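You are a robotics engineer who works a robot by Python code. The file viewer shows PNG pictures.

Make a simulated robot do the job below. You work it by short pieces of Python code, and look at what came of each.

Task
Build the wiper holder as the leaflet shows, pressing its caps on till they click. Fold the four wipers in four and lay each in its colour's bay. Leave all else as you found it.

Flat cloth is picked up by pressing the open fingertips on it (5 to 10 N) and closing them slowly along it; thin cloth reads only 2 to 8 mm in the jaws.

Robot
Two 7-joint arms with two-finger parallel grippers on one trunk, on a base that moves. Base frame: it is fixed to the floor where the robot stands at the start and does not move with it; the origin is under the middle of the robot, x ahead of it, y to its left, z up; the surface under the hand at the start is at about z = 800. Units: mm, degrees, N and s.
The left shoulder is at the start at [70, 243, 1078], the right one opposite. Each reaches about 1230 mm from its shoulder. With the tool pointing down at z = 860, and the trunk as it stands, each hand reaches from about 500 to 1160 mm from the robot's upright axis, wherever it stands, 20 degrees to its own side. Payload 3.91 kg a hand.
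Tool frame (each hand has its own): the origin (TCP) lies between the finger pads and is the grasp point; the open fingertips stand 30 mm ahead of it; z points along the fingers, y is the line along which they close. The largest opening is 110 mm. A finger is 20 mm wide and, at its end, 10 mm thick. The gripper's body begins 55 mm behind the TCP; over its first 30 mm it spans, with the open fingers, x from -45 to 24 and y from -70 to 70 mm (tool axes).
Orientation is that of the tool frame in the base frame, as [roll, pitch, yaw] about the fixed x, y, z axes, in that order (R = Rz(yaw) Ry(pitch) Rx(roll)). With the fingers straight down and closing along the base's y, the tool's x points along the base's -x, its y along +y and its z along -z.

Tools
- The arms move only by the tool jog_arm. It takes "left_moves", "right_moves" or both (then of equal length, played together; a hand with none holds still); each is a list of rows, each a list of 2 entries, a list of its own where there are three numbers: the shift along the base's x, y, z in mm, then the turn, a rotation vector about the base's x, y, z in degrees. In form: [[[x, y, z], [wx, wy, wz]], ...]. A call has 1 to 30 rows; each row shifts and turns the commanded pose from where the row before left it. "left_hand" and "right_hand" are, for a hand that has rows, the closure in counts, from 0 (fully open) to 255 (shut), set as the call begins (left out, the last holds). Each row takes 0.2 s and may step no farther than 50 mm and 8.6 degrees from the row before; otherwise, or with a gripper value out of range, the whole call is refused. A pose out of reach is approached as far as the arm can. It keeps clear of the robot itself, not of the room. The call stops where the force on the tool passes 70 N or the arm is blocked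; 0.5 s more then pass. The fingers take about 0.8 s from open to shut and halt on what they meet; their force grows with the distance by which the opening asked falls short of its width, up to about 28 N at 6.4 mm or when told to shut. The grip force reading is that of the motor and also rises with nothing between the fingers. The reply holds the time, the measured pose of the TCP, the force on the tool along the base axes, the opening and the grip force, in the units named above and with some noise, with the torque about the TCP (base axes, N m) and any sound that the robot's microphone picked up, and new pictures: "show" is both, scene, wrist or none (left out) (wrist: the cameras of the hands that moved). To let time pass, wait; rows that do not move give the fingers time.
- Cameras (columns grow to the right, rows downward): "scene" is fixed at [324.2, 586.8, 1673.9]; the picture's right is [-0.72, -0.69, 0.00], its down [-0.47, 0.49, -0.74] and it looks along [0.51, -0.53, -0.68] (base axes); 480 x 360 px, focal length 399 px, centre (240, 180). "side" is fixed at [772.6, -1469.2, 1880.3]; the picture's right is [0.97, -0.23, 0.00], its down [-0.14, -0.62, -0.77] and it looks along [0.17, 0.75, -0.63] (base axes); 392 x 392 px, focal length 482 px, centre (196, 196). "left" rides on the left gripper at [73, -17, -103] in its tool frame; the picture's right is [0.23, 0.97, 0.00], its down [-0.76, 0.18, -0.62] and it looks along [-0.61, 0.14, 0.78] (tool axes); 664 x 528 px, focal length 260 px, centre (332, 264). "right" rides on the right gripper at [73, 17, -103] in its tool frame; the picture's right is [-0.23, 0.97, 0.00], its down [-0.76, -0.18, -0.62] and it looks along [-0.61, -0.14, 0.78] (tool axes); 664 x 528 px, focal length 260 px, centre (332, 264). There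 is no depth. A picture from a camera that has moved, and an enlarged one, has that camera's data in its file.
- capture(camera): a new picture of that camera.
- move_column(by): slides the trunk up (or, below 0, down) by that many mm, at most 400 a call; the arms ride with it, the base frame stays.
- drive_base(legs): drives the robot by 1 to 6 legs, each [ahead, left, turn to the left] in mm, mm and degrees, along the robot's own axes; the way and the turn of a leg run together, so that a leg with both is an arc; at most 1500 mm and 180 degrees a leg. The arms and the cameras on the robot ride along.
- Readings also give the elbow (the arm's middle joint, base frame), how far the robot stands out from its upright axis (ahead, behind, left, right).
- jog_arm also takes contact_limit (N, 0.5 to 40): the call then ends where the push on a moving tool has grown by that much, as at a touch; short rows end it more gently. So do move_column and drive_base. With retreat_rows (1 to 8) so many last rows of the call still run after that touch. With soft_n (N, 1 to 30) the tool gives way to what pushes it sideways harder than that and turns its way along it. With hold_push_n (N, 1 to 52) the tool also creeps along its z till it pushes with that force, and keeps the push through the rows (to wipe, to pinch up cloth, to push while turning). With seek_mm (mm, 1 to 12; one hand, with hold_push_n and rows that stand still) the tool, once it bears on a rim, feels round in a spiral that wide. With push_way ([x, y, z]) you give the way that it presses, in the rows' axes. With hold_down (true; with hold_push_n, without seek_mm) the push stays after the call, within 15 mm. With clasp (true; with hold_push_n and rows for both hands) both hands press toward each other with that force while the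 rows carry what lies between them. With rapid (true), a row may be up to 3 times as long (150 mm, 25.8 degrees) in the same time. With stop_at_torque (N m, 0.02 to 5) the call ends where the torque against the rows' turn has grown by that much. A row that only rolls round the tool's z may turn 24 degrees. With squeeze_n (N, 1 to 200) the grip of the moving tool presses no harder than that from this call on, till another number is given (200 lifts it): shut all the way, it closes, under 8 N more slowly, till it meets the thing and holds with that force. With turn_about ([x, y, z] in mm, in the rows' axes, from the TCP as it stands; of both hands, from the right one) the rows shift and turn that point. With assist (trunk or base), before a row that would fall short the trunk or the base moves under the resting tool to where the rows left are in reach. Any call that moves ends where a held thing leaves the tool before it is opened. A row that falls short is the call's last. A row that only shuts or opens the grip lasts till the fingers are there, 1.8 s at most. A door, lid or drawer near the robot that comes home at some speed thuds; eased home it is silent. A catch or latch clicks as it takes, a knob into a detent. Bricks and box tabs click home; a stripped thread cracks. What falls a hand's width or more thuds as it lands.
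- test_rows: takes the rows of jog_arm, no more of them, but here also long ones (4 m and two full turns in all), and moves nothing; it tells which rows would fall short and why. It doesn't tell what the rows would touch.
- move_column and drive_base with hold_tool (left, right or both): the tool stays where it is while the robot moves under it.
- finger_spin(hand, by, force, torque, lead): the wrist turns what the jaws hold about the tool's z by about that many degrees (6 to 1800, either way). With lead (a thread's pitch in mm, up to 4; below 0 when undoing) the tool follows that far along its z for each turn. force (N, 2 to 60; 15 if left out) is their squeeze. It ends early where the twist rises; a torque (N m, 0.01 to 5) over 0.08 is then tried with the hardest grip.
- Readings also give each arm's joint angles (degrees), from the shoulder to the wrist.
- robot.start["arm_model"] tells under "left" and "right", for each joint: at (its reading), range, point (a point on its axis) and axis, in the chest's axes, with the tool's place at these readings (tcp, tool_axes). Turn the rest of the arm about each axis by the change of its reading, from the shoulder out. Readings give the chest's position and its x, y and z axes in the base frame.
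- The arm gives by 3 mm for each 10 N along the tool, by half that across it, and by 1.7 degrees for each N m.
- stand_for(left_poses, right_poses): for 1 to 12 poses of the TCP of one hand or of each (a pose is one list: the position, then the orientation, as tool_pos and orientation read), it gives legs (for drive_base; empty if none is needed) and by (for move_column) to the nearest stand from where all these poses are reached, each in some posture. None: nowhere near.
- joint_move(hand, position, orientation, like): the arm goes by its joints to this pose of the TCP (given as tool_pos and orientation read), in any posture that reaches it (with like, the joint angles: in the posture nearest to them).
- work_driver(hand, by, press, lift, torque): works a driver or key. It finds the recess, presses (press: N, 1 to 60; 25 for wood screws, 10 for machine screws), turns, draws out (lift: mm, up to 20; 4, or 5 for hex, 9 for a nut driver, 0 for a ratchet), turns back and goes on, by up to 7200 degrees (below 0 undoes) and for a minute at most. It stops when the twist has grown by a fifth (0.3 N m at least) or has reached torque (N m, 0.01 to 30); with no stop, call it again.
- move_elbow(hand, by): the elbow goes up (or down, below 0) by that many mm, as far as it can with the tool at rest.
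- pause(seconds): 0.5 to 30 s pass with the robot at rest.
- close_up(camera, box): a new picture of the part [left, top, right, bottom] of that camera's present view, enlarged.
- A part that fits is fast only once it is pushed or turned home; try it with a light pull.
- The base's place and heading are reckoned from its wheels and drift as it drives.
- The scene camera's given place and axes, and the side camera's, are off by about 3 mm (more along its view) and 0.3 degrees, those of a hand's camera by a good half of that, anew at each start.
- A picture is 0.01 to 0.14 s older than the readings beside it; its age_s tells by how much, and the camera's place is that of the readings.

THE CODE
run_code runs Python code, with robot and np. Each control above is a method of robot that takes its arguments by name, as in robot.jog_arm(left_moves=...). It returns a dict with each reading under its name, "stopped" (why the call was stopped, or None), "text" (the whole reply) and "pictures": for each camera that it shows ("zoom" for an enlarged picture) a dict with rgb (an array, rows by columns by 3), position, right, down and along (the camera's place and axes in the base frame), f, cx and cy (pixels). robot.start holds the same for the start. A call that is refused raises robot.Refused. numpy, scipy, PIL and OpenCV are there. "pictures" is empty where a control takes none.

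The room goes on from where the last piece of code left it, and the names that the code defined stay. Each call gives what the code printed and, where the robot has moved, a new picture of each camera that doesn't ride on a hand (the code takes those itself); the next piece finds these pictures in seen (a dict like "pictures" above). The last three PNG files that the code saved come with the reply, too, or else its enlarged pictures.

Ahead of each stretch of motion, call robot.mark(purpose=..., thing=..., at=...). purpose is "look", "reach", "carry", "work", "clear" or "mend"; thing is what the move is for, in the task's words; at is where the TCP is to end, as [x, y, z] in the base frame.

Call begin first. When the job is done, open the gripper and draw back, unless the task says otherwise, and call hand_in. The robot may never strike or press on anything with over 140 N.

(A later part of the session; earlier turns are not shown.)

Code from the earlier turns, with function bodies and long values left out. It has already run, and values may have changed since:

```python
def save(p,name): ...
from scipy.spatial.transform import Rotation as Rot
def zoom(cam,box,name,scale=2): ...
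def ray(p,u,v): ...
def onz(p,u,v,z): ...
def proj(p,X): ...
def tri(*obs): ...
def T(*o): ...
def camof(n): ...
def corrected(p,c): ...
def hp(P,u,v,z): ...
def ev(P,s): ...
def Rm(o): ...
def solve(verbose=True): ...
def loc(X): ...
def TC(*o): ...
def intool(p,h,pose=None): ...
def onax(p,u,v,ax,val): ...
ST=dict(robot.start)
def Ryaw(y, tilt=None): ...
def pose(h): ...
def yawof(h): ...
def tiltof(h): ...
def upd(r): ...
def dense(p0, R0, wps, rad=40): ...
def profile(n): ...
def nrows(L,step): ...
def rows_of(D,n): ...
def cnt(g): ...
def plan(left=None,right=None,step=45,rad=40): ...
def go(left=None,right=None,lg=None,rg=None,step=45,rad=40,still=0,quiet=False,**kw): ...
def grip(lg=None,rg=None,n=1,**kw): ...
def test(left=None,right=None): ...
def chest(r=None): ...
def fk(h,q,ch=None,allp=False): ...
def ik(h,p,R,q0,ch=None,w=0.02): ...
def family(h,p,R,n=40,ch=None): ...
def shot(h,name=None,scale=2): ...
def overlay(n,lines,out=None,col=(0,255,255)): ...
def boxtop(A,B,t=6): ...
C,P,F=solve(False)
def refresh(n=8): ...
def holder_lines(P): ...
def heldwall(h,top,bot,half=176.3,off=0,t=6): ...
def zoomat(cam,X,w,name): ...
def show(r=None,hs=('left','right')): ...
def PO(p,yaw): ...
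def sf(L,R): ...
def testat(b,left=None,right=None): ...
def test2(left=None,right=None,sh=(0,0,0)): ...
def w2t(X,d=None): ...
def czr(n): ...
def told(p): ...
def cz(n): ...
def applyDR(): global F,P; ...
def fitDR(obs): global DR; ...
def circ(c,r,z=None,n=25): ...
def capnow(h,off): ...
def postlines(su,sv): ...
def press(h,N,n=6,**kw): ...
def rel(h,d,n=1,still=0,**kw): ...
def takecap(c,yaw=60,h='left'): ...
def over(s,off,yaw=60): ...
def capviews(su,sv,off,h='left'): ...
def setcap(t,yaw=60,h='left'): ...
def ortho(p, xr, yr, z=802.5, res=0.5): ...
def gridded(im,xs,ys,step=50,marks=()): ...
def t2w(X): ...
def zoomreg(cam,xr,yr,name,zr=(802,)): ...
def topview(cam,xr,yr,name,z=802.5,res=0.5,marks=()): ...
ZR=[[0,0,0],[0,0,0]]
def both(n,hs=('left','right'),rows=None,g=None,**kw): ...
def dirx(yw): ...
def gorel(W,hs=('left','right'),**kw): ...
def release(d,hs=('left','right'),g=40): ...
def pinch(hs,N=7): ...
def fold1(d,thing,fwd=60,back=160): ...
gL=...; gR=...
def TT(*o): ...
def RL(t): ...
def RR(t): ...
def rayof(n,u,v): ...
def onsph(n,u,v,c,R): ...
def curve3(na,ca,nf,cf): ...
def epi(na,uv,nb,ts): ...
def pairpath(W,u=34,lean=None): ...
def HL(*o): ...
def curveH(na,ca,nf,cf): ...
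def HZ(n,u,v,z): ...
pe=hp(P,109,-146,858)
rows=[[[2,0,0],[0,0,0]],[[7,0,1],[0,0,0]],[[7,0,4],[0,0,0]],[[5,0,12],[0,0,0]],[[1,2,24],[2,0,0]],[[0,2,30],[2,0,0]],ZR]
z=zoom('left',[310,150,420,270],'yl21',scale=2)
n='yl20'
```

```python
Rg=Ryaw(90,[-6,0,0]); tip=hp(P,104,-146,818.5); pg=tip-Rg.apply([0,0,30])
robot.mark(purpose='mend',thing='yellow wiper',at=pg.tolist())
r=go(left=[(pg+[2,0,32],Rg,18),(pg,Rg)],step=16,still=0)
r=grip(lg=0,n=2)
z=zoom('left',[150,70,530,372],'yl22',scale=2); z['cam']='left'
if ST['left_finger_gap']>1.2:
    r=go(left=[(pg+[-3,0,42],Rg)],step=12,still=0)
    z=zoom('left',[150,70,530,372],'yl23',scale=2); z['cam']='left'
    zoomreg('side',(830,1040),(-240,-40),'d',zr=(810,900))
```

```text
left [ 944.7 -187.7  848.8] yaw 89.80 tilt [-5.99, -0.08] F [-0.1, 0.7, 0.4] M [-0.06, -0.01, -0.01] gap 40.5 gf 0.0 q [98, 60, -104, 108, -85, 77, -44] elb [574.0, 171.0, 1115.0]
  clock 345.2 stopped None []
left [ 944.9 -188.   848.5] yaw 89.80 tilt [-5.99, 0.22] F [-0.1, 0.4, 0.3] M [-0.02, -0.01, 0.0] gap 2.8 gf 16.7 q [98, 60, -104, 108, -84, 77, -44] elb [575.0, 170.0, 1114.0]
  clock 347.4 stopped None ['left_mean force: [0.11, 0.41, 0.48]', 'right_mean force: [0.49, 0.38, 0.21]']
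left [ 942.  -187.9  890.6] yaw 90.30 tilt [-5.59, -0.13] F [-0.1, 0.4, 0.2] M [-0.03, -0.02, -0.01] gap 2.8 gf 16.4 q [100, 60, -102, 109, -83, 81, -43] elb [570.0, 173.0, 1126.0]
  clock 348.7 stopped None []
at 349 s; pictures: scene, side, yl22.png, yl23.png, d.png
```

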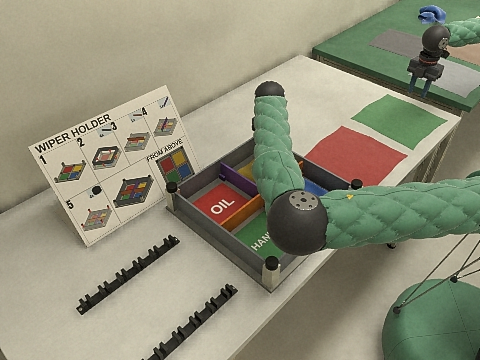

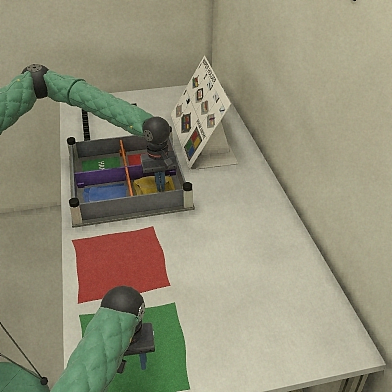

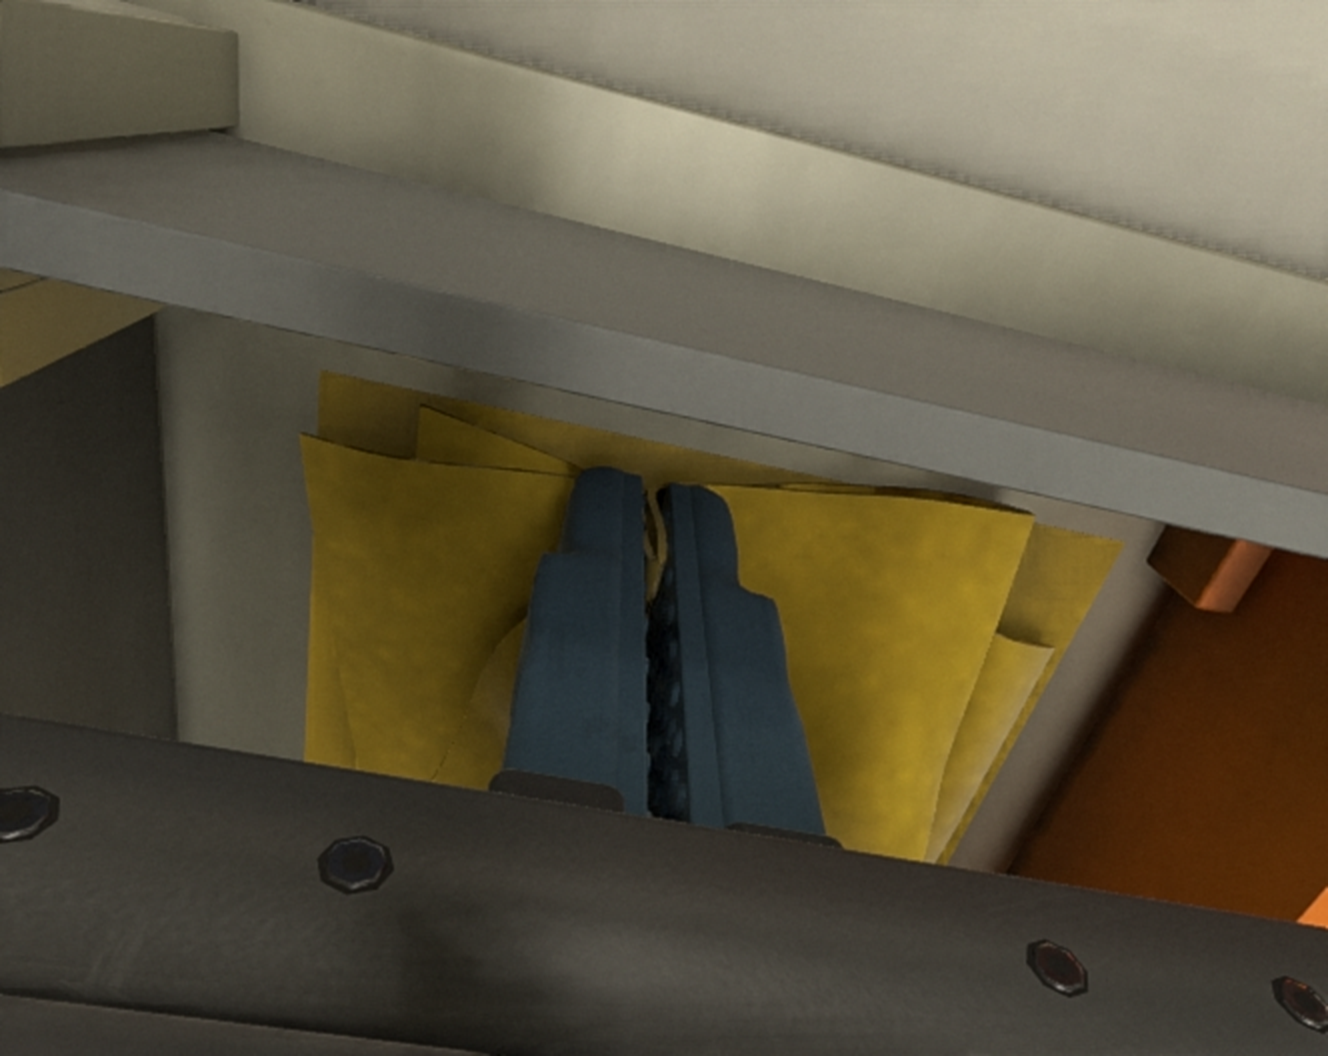

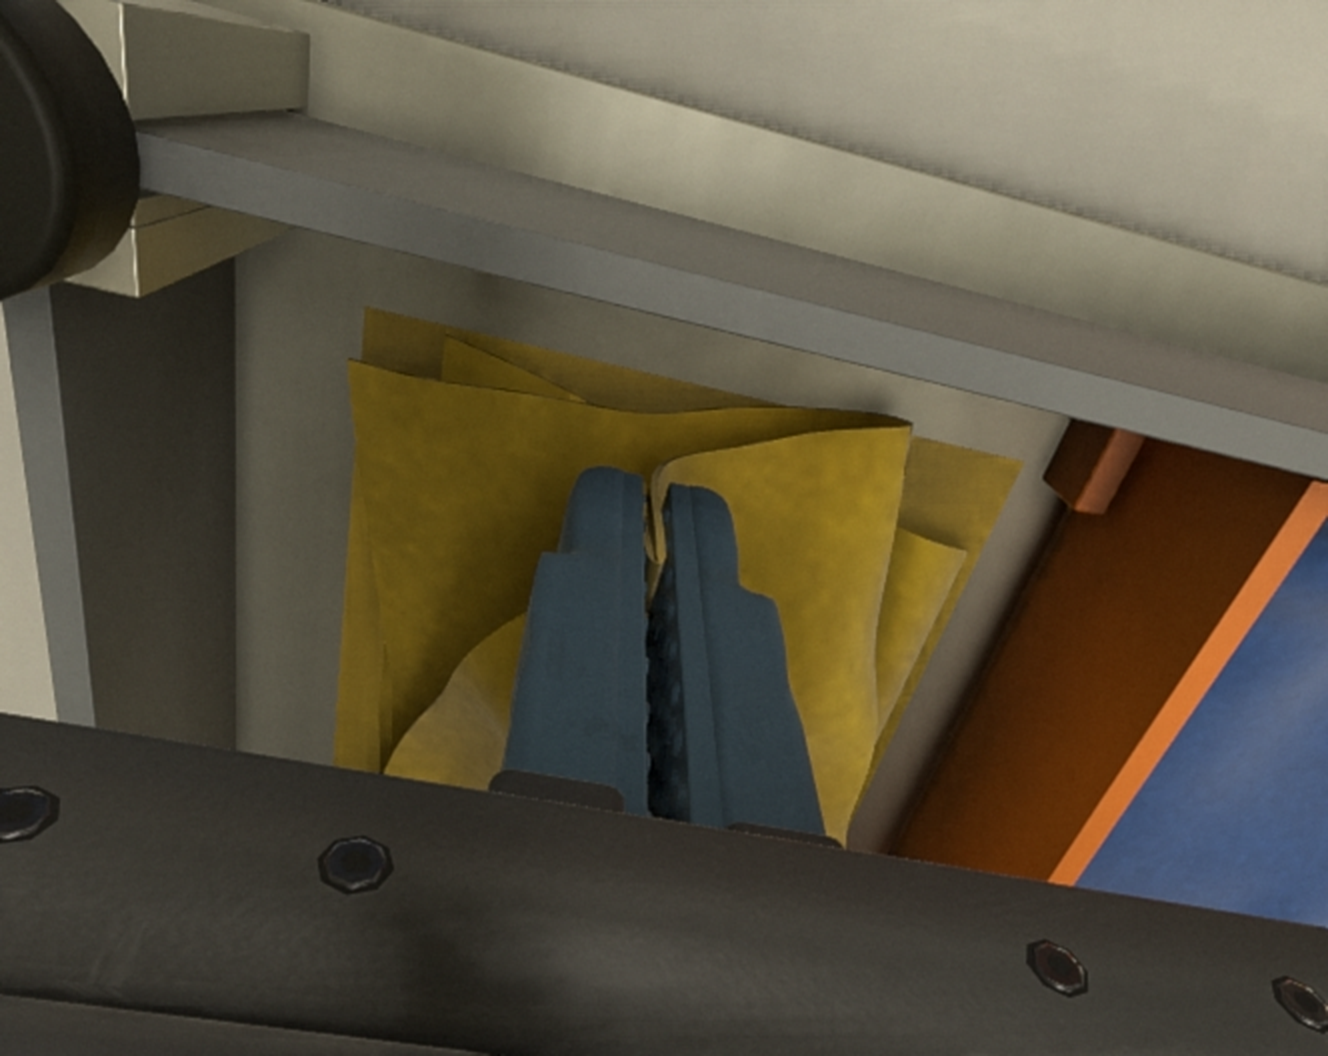

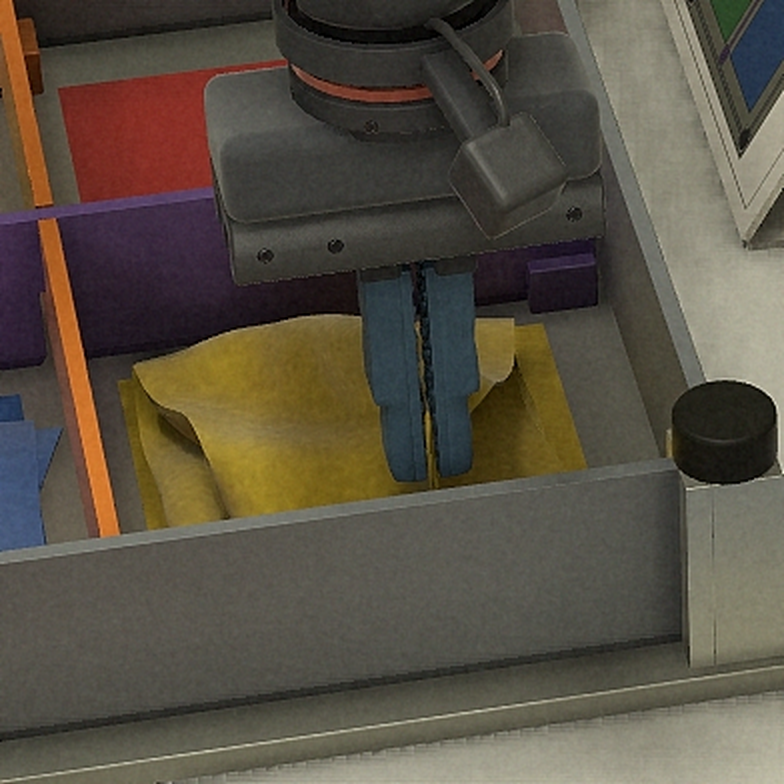

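```python
robot.mark(purpose='clear',thing='yellow wiper',at=(pose('left')[0]+[14,0,36]).tolist())
rows=[[[6,0,1],[0,0,0]],[[6,0,6],[0,0,0]],[[2,0,14],[1,0,0]],[[0,0,15],[1,0,0]],ZR]
r=both(0,('left',),rows=rows,g=48)
z=zoom('left',[150,70,530,372],'yl24',scale=2); z['cam']='left'
zoomreg('side',(830,1040),(-240,-40),'d',zr=(810,900))
```

```text
left [ 956.3 -187.7  927.5] yaw 90.30 tilt [-3.9, -0.12] F [-0.1, 0.4, 0.5] M [-0.02, -0.01, -0.01] gap 48.0 gf 0.1 q [103, 59, -102, 107, -82, 84, -43] elb [579.0, 164.0, 1144.0]
  clock 349.9 stopped None []
at 350 s; pictures: scene, side, yl24.png, d.png
```

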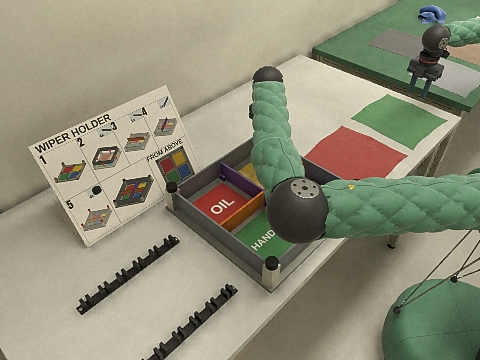

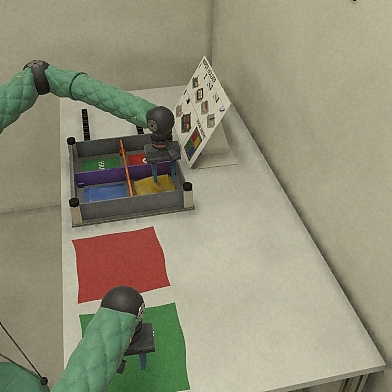

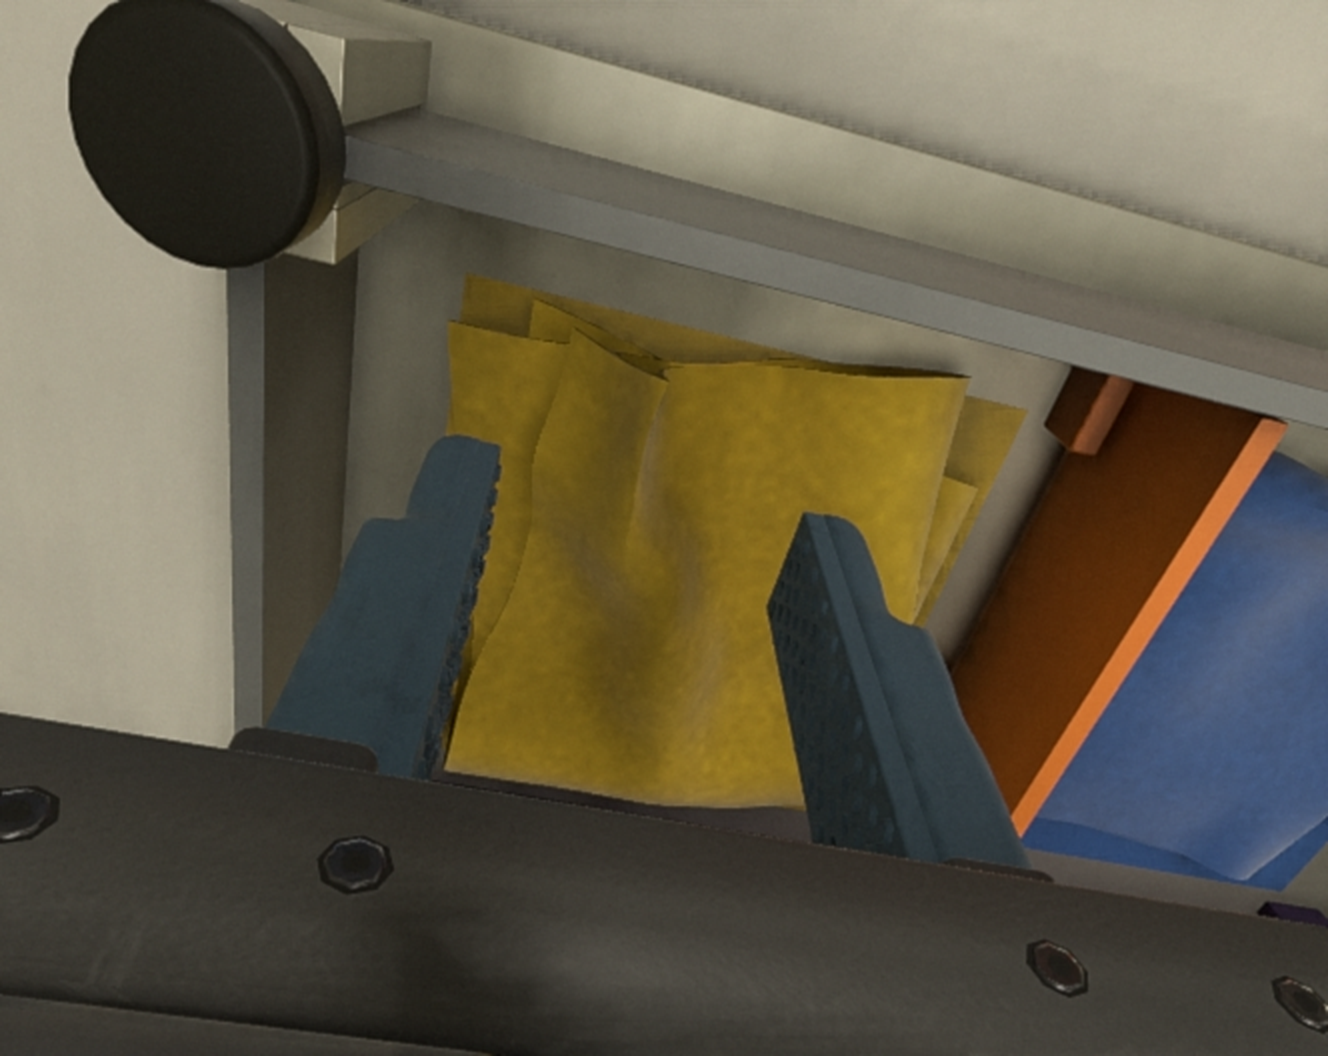

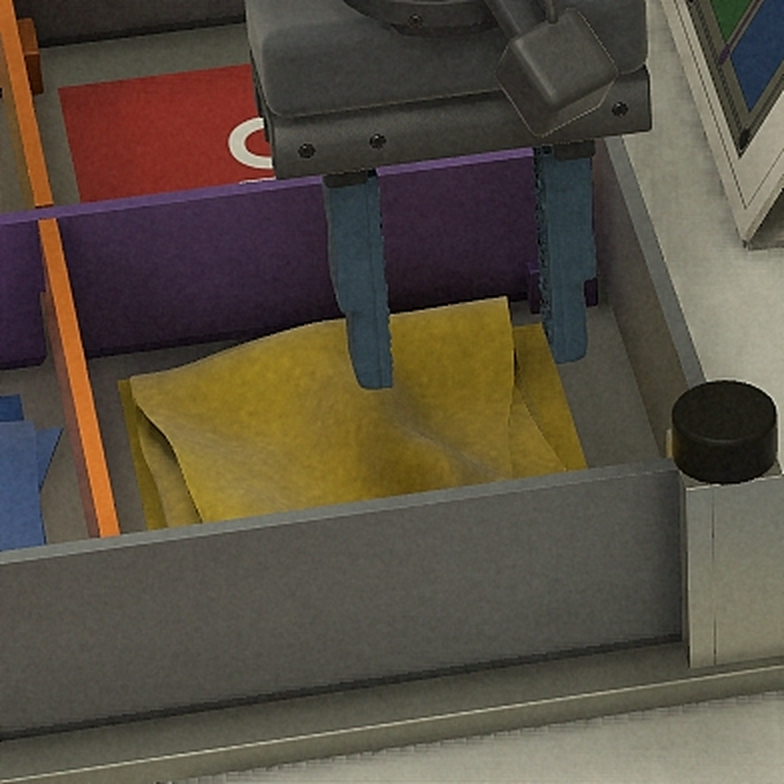

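```python
n='yl24'; print('L1',HZ(n,575,328,815),'L2',HZ(n,449,321,814),'L3',HZ(n,534,299,813))
print(gL,gR)
im,xs,ys=topview('side',(610,950),(-920,-580),'t',z=802,res=0.4,marks=[gL[:2],gR[:2]])
d=dirx(87); print(d)
print(robot.stand_for(left_poses=[[750,-752,835,*RL(8).as_euler('xyz',degrees=True)]],right_poses=[[845,-757,835,*RR(8).as_euler('xyz',degrees=True)]]))
test2([((779,-660,900),87),((750,-752,860),Ryaw(-3,[0,-8,0])),((750,-752,1030),Ryaw(-3,[0,-8,0]))],[((770,-839,900),87),((845,-757,860),Ryaw(177,[0,8,0])),((845,-757,1030),Ryaw(177,[0,8,0]))])
print({k:[j['range'] for j in v['joints']] if isinstance(v,dict) and 'joints' in v else type(v) for k,v in robot.start['arm_model'].items()})
```

```text
L1 [ 131. -153.] L2 [ 159. -148.] L3 [ 141. -156.]
[ 779.3 -659.7] [ 769.9 -839.5]
[ 1.  -0.1  0. ]
{'stopped': None, 'text': 'legs: []\nby: 0.0', 'legs': [], 'by': 0.0, 'pictures': {}}
every row is in reach
{'left': <class 'dict'>, 'right': <class 'dict'>}
at 350 s; pictures: scene, side, t.png
```

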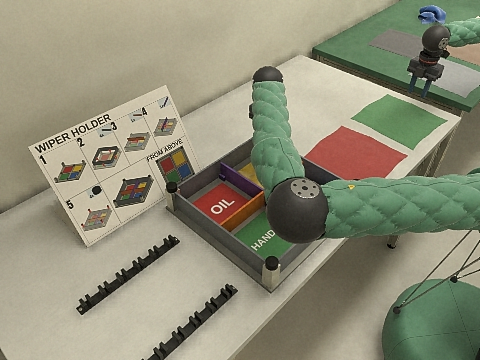

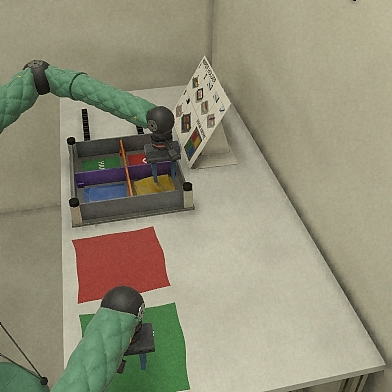

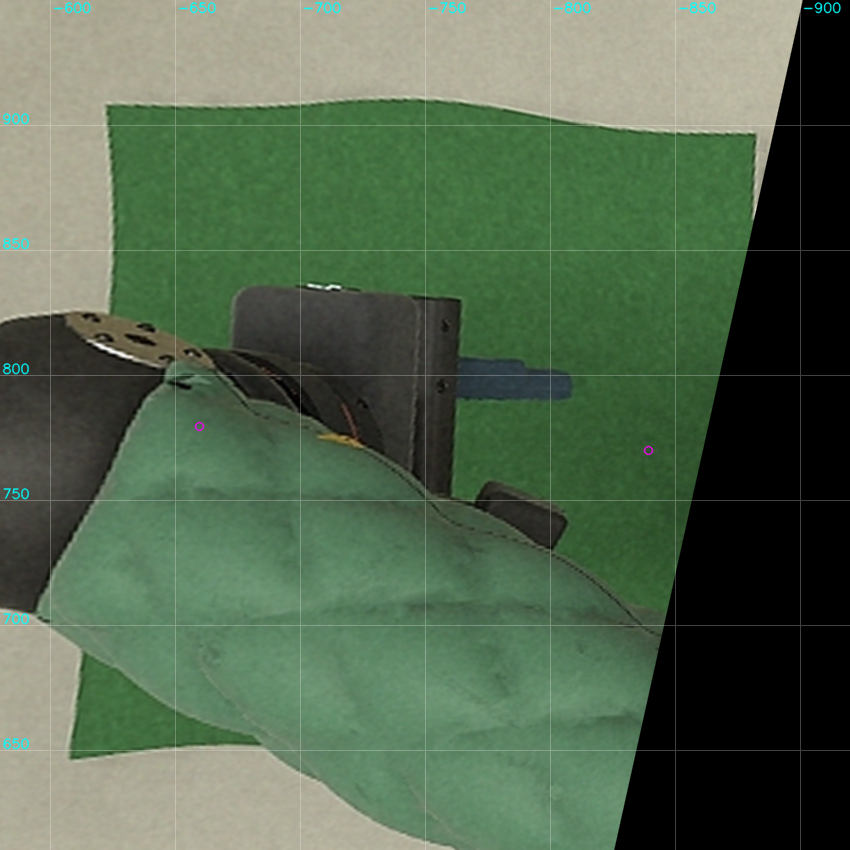

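```python
robot.mark(purpose='reach',thing='green wiper',at=[gL[0],gL[1],835])
r=go(left=[(np.array([930,-280,950.]),None,60),(np.array([gL[0]+8,gL[1]+25,915]),Ryaw(87),50),(np.array([*gL,839.]),Ryaw(87))],right=[(np.array([*gR,839.]),Ryaw(87))],lg=40,rg=40,step=45,still=1)
robot.mark(purpose='work',thing='green wiper',at=[gL[0],gL[1],832])
print(pinch(('left','right')))
```

```text
left [ 778.9 -660.6  838.2] yaw 86.80 tilt [-0.01, -0.2] F [-0.1, 0.7, 0.1] M [-0.08, 0.0, 0.0] gap 41.0 gf 0.1 q [98, 15, -104, 115, -88, 76, 5] elb [801.0, -171.0, 1151.0]
right [ 770.2 -840.1  838.2] yaw 86.90 tilt [-0.11, -0.09] F [0.6, 0.3, 0.2] M [-0.04, 0.07, 0.0] gap 40.0 gf 0.1 q [94, 70, -100, 132, 86, -84, -24] elb [498.0, -1259.0, 1088.0]
  clock 353.6 stopped None []
left [ 780.  -660.2  831.2] yaw 86.80 tilt [-0.11, -0.09] F [-0.2, 1.5, 8.8] M [-0.07, 0.05, -0.01] gap 39.6 gf 0.0 q [98, 15, -104, 114, -88, 76, 5] elb [802.0, -171.0, 1145.0]
right [ 770.3 -839.9  831.2] yaw 86.90 tilt [-0.1, 0.01] F [-0.3, 0.2, 8.5] M [-0.03, 0.13, 0.0] gap 40.0 gf 0.1 q [93, 70, -100, 132, 85, -84, -24] elb [499.0, -1258.0, 1085.0]
  clock 355.0 stopped None ['left_mean force: [-0.22, 0.91, 6.15]', 'right_mean force: [0.47, 0.04, 5.82]']
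left [ 779.8 -660.   831.2] yaw 86.90 tilt [-0.11, -0.09] F [0.5, -0.4, 6.0] M [-0.09, -0.03, -0.01] gap 2.2 gf 17.3 q [98, 15, -104, 114, -88, 76, 5] elb [802.0, -171.0, 1145.0]
right [ 770.7 -840.2  831.2] yaw 86.90 tilt [0.21, 0.19] F [-0.8, 0.9, 7.7] M [-0.06, 0.08, 0.0] gap 2.4 gf 16.9 q [93, 70, -100, 132, 86, -84, -25] elb [499.0, -1259.0, 1085.0]
  clock 357.4 stopped None ['left_mean force: [-0.09, 0.16, 6.79]', 'right_mean force: [-0.42, 0.92, 7.13]']
True
at 357 s; pictures: scene, side
```

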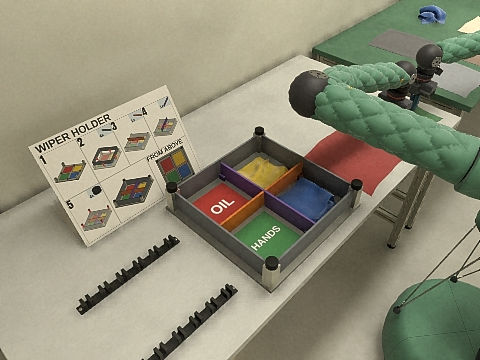

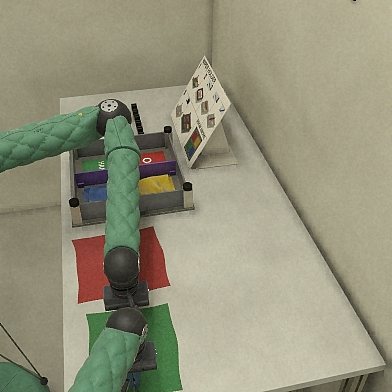

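```python
d=dirx(87)
e=pose('left')[0]+(130-178)*d
robot.mark(purpose='work',thing='green wiper',at=[e[0],e[1],842])
r=gorel([(d*5,925,45),(d*130,968)],step=25,still=2)
shot('left','a'); zoomreg('side',(780,1020),(-900,-600),'d',zr=(800,980))
```

```text
left [ 909.9 -666.6  965.1] yaw 86.90 tilt [0.0, 0.0] F [0.1, 0.2, 0.0] M [-0.08, 0.01, 0.0] gap 2.2 gf 16.9 q [103, 15, -97, 98, -78, 85, -11] elb [793.0, -175.0, 1200.0]
right [ 900.7 -846.8  965.3] yaw 87.00 tilt [-0.0, -0.0] F [0.5, 0.5, 0.2] M [-0.02, 0.06, 0.0] gap 2.2 gf 17.1 q [101, 61, -94, 115, 96, -93, -34] elb [563.0, -1221.0, 1134.0]
  clock 360.2 stopped None ['left_mean force: [0.1, 0.24, 0.21]', 'right_mean force: [0.53, 0.74, 0.29]']
at 362 s; pictures: scene, side, a.png, d.png
```

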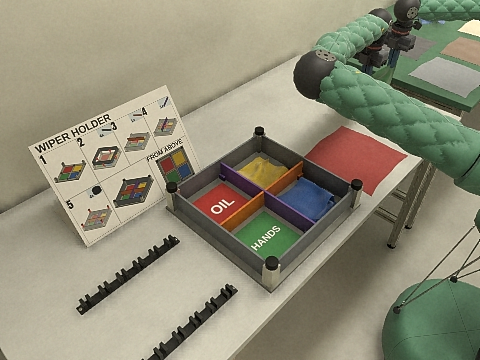

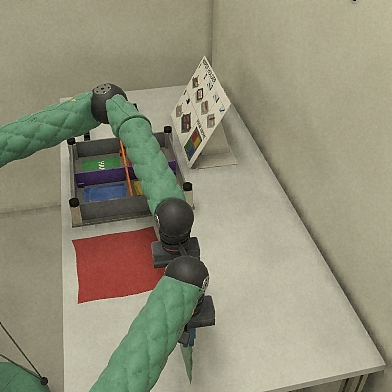

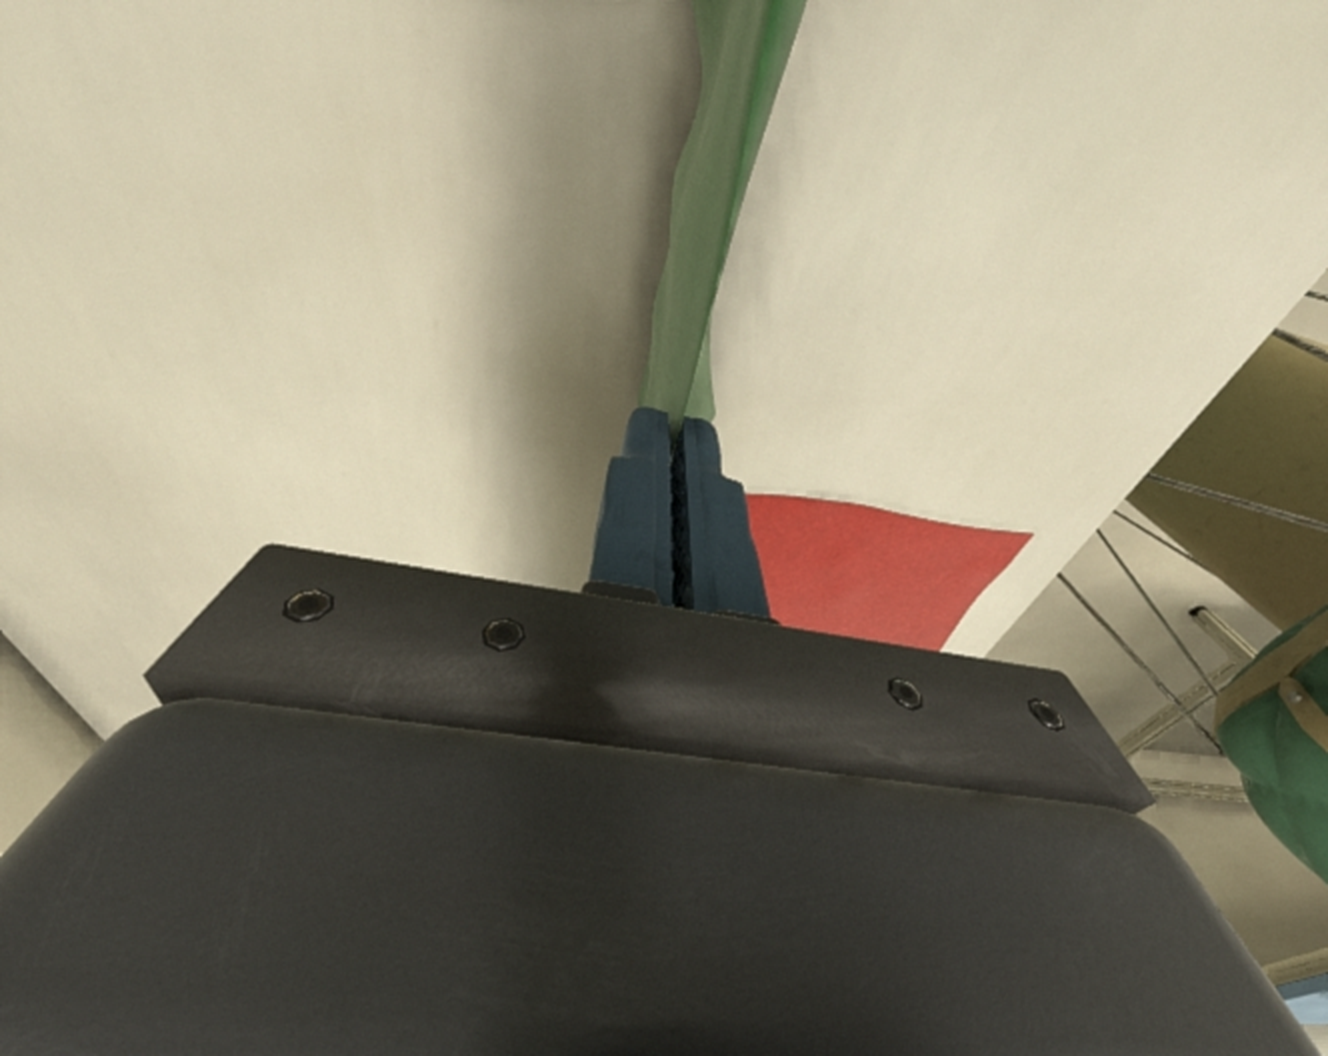

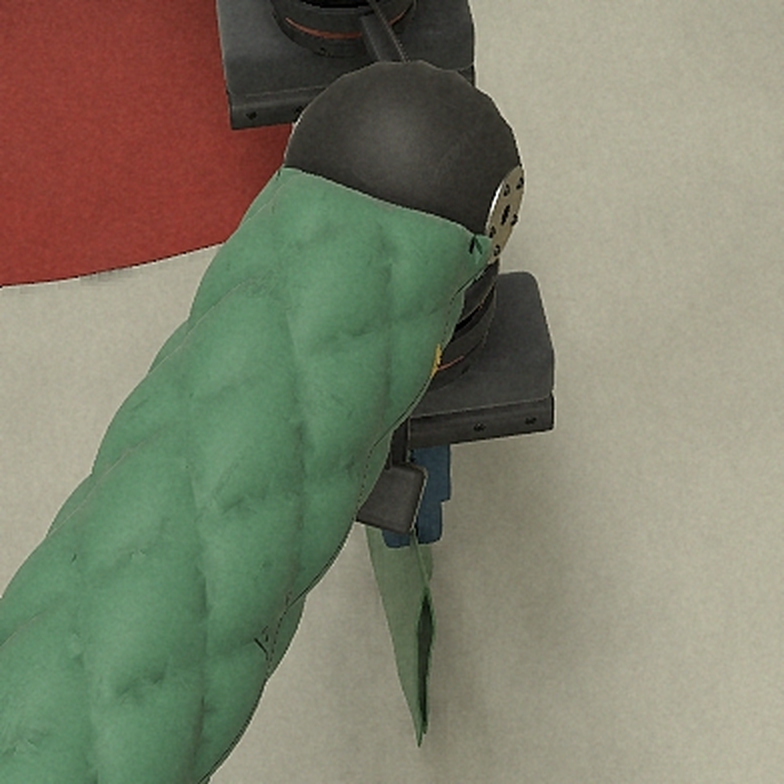

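```python
def lay1(d,yw,back=178,lean=25):
    ax=np.cross([0,0,1],d)   # lean: body toward -d
    def Rl(t): return Rot.from_rotvec(-np.radians(t)*ax)*Ryaw(yw)
    a={}
    for h in('left','right'):
        p=pose(h)[0]; P_=lambda s,z: np.array([p[0]-d[0]*s,p[1]-d[1]*s,z])
        a[h]=[(P_(22,944),Rl(2),15),(P_(66,926),Rl(8),30),(P_(125,884),Rl(17),30),(P_(back,843),Rl(lean))]
    print(Rl(lean).as_matrix()[:,2])
    return a
a=lay1(d,87)
test2([x[:2] for x in a['left']],[x[:2] for x in a['right']])
r=go(**a,step=19,still=0)
shot('left','a'); shot('right','b')
```

```text
[ 0.4 -0.  -0.9]
right hand would fall short: row 4 (row 4: joint 4 at its end (1 is at the shoulder); short by 17.0 mm and 2.0 degrees; the last pose is in reach with the trunk moved by 100.0 mm; with assist the robot looks for a place from which the rows are in reach)
left [ 736.9 -657.7  847.6] yaw 87.00 tilt [-1.13, -23.28] F [0.7, -0.4, -0.3] M [0.01, 0.08, -0.01] gap 2.2 gf 16.9 q [104, 12, -108, 127, -112, 79, 26] elb [799.0, -204.0, 1197.0]
right [ 736.5 -838.2  853.8] yaw 86.90 tilt [-1.1, -22.08] F [0.4, 0.5, 0.3] M [0.01, 0.08, 0.01] gap 2.2 gf 16.8 q [93, 76, -101, 145, 61, -78, -15] elb [441.0, -1281.0, 1084.0]
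  clock 364.8 stopped None ['right hand out of reach, approached as far as the arm can: row 12 (row 12: joint 4 at its end (1 is at the shoulder); short by 11.0 mm and 1.0 degrees)']
at 365 s; pictures: scene, side, a.png, b.png
```

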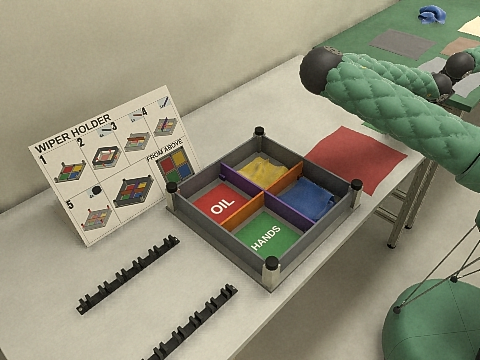

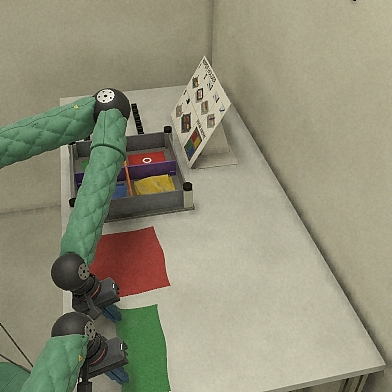

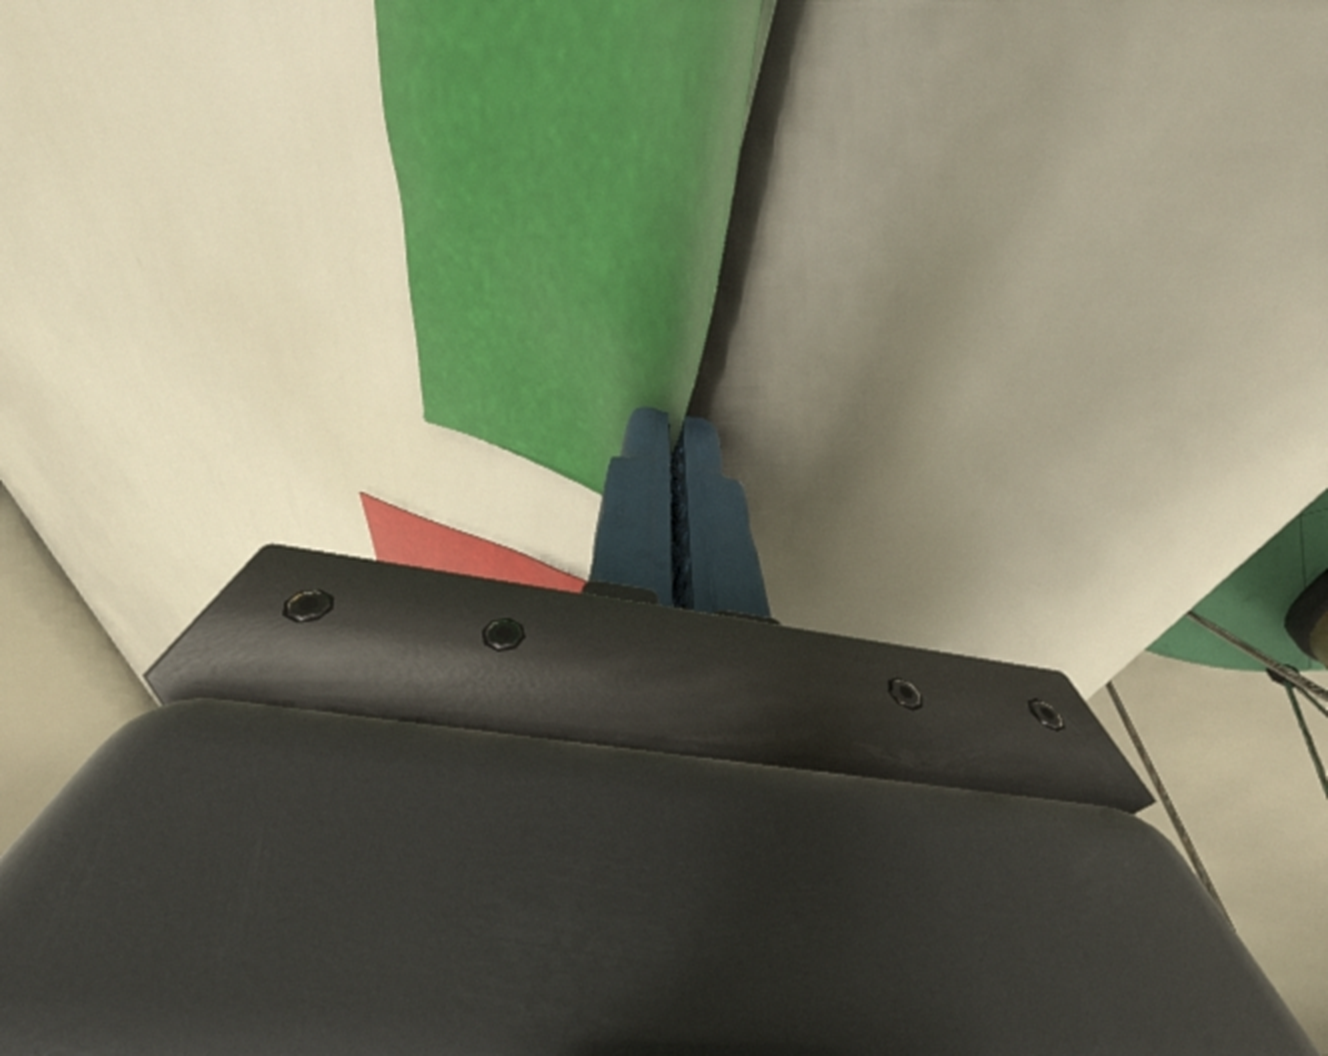

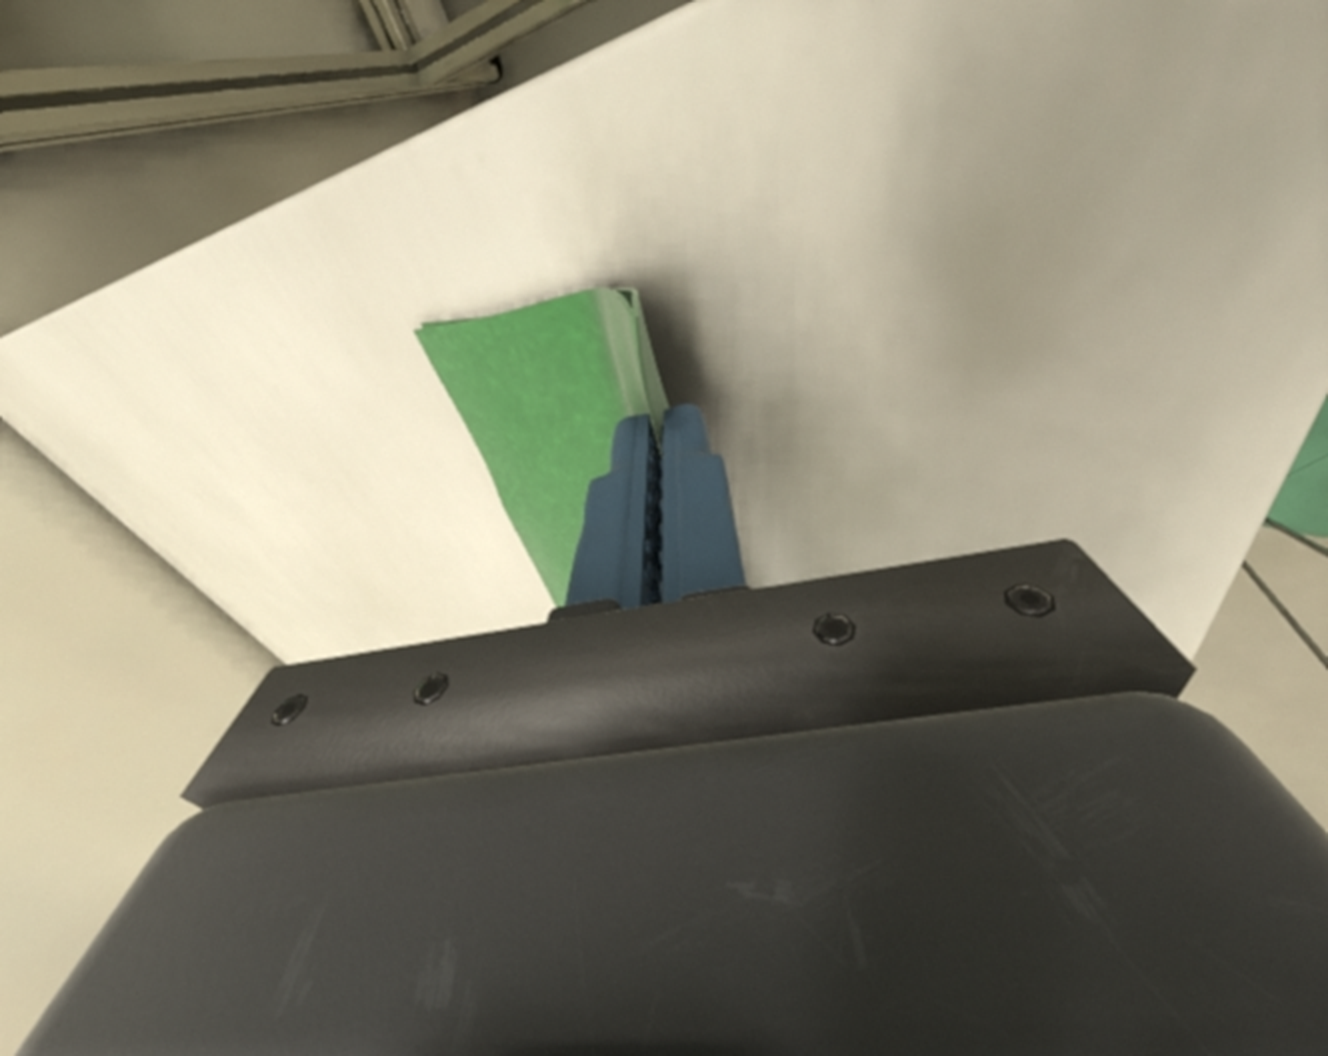

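```python
def tgo(left=None,right=None,step=45,rad=40,**kw):
    a=plan(left,right,step,rad)
    n=len(next(iter(a.values())))
    if n<=30:
        t=robot.test_rows(**a)['text']
        if 'every row is in reach' not in t: print('NOT RUN:',t); return None
    else: print('untested',n)
    return go(left=left,right=right,step=step,rad=rad,**kw)
pl=pose('left')[0]; pr=pose('right')[0]
RLg=lambda y,t: Rot.from_rotvec(-np.radians(t)*np.cross([0,0,1],dirx(y+90)))*Ryaw(y)
RRg=lambda y,t: Rot.from_rotvec(np.radians(t)*np.cross([0,0,1],dirx(y+90)))*Ryaw(y+180)
print(RLg(-3,8).as_matrix()[:,2],RRg(-3,8).as_matrix()[:,2])
robot.mark(purpose='clear',thing='green wiper',at=(pl+[-14,0,42]).tolist())
ax=np.cross([0,0,1],d)
rows=[[(-d*3+[0,0,1]).tolist(),(ax*5).tolist()],[(-d*5+[0,0,4]).tolist(),(ax*6).tolist()],[(-d*5+[0,0,12]).tolist(),(ax*6).tolist()],[(-d*1+[0,0,25]).tolist(),(ax*5).tolist()]]
print(robot.test_rows(left_moves=rows,right_moves=rows)['text'])
r=both(0,rows=rows,g=34)
print(pose('left')[0]-pl,pose('right')[0]-pr)
shot('left','a'); shot('right','b')
```

```text
[ 0.1 -0.  -1. ] [-0.1  0.  -1. ]
every row is in reach
left [ 722.5 -656.4  889.4] yaw 87.00 tilt [-0.21, -2.09] F [0.3, 0.5, 0.0] M [-0.03, 0.02, -0.01] gap 34.3 gf 0.1 q [102, 15, -101, 122, -86, 78, 12] elb [795.1, -171.0, 1187.0]
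right [ 722.2 -837.   895.8] yaw 87.00 tilt [-0.06, -1.1] F [0.4, 0.0, 0.4] M [0.0, 0.06, 0.0] gap 34.3 gf 0.1 q [97, 73, -96, 138, 90, -88, -22] elb [467.0, -1271.0, 1102.0]
  clock 366.1 stopped None []
[-14.4   1.3  41.8] [-14.3   1.2  42. ]
at 366 s; pictures: scene, side, a.png, b.png
```

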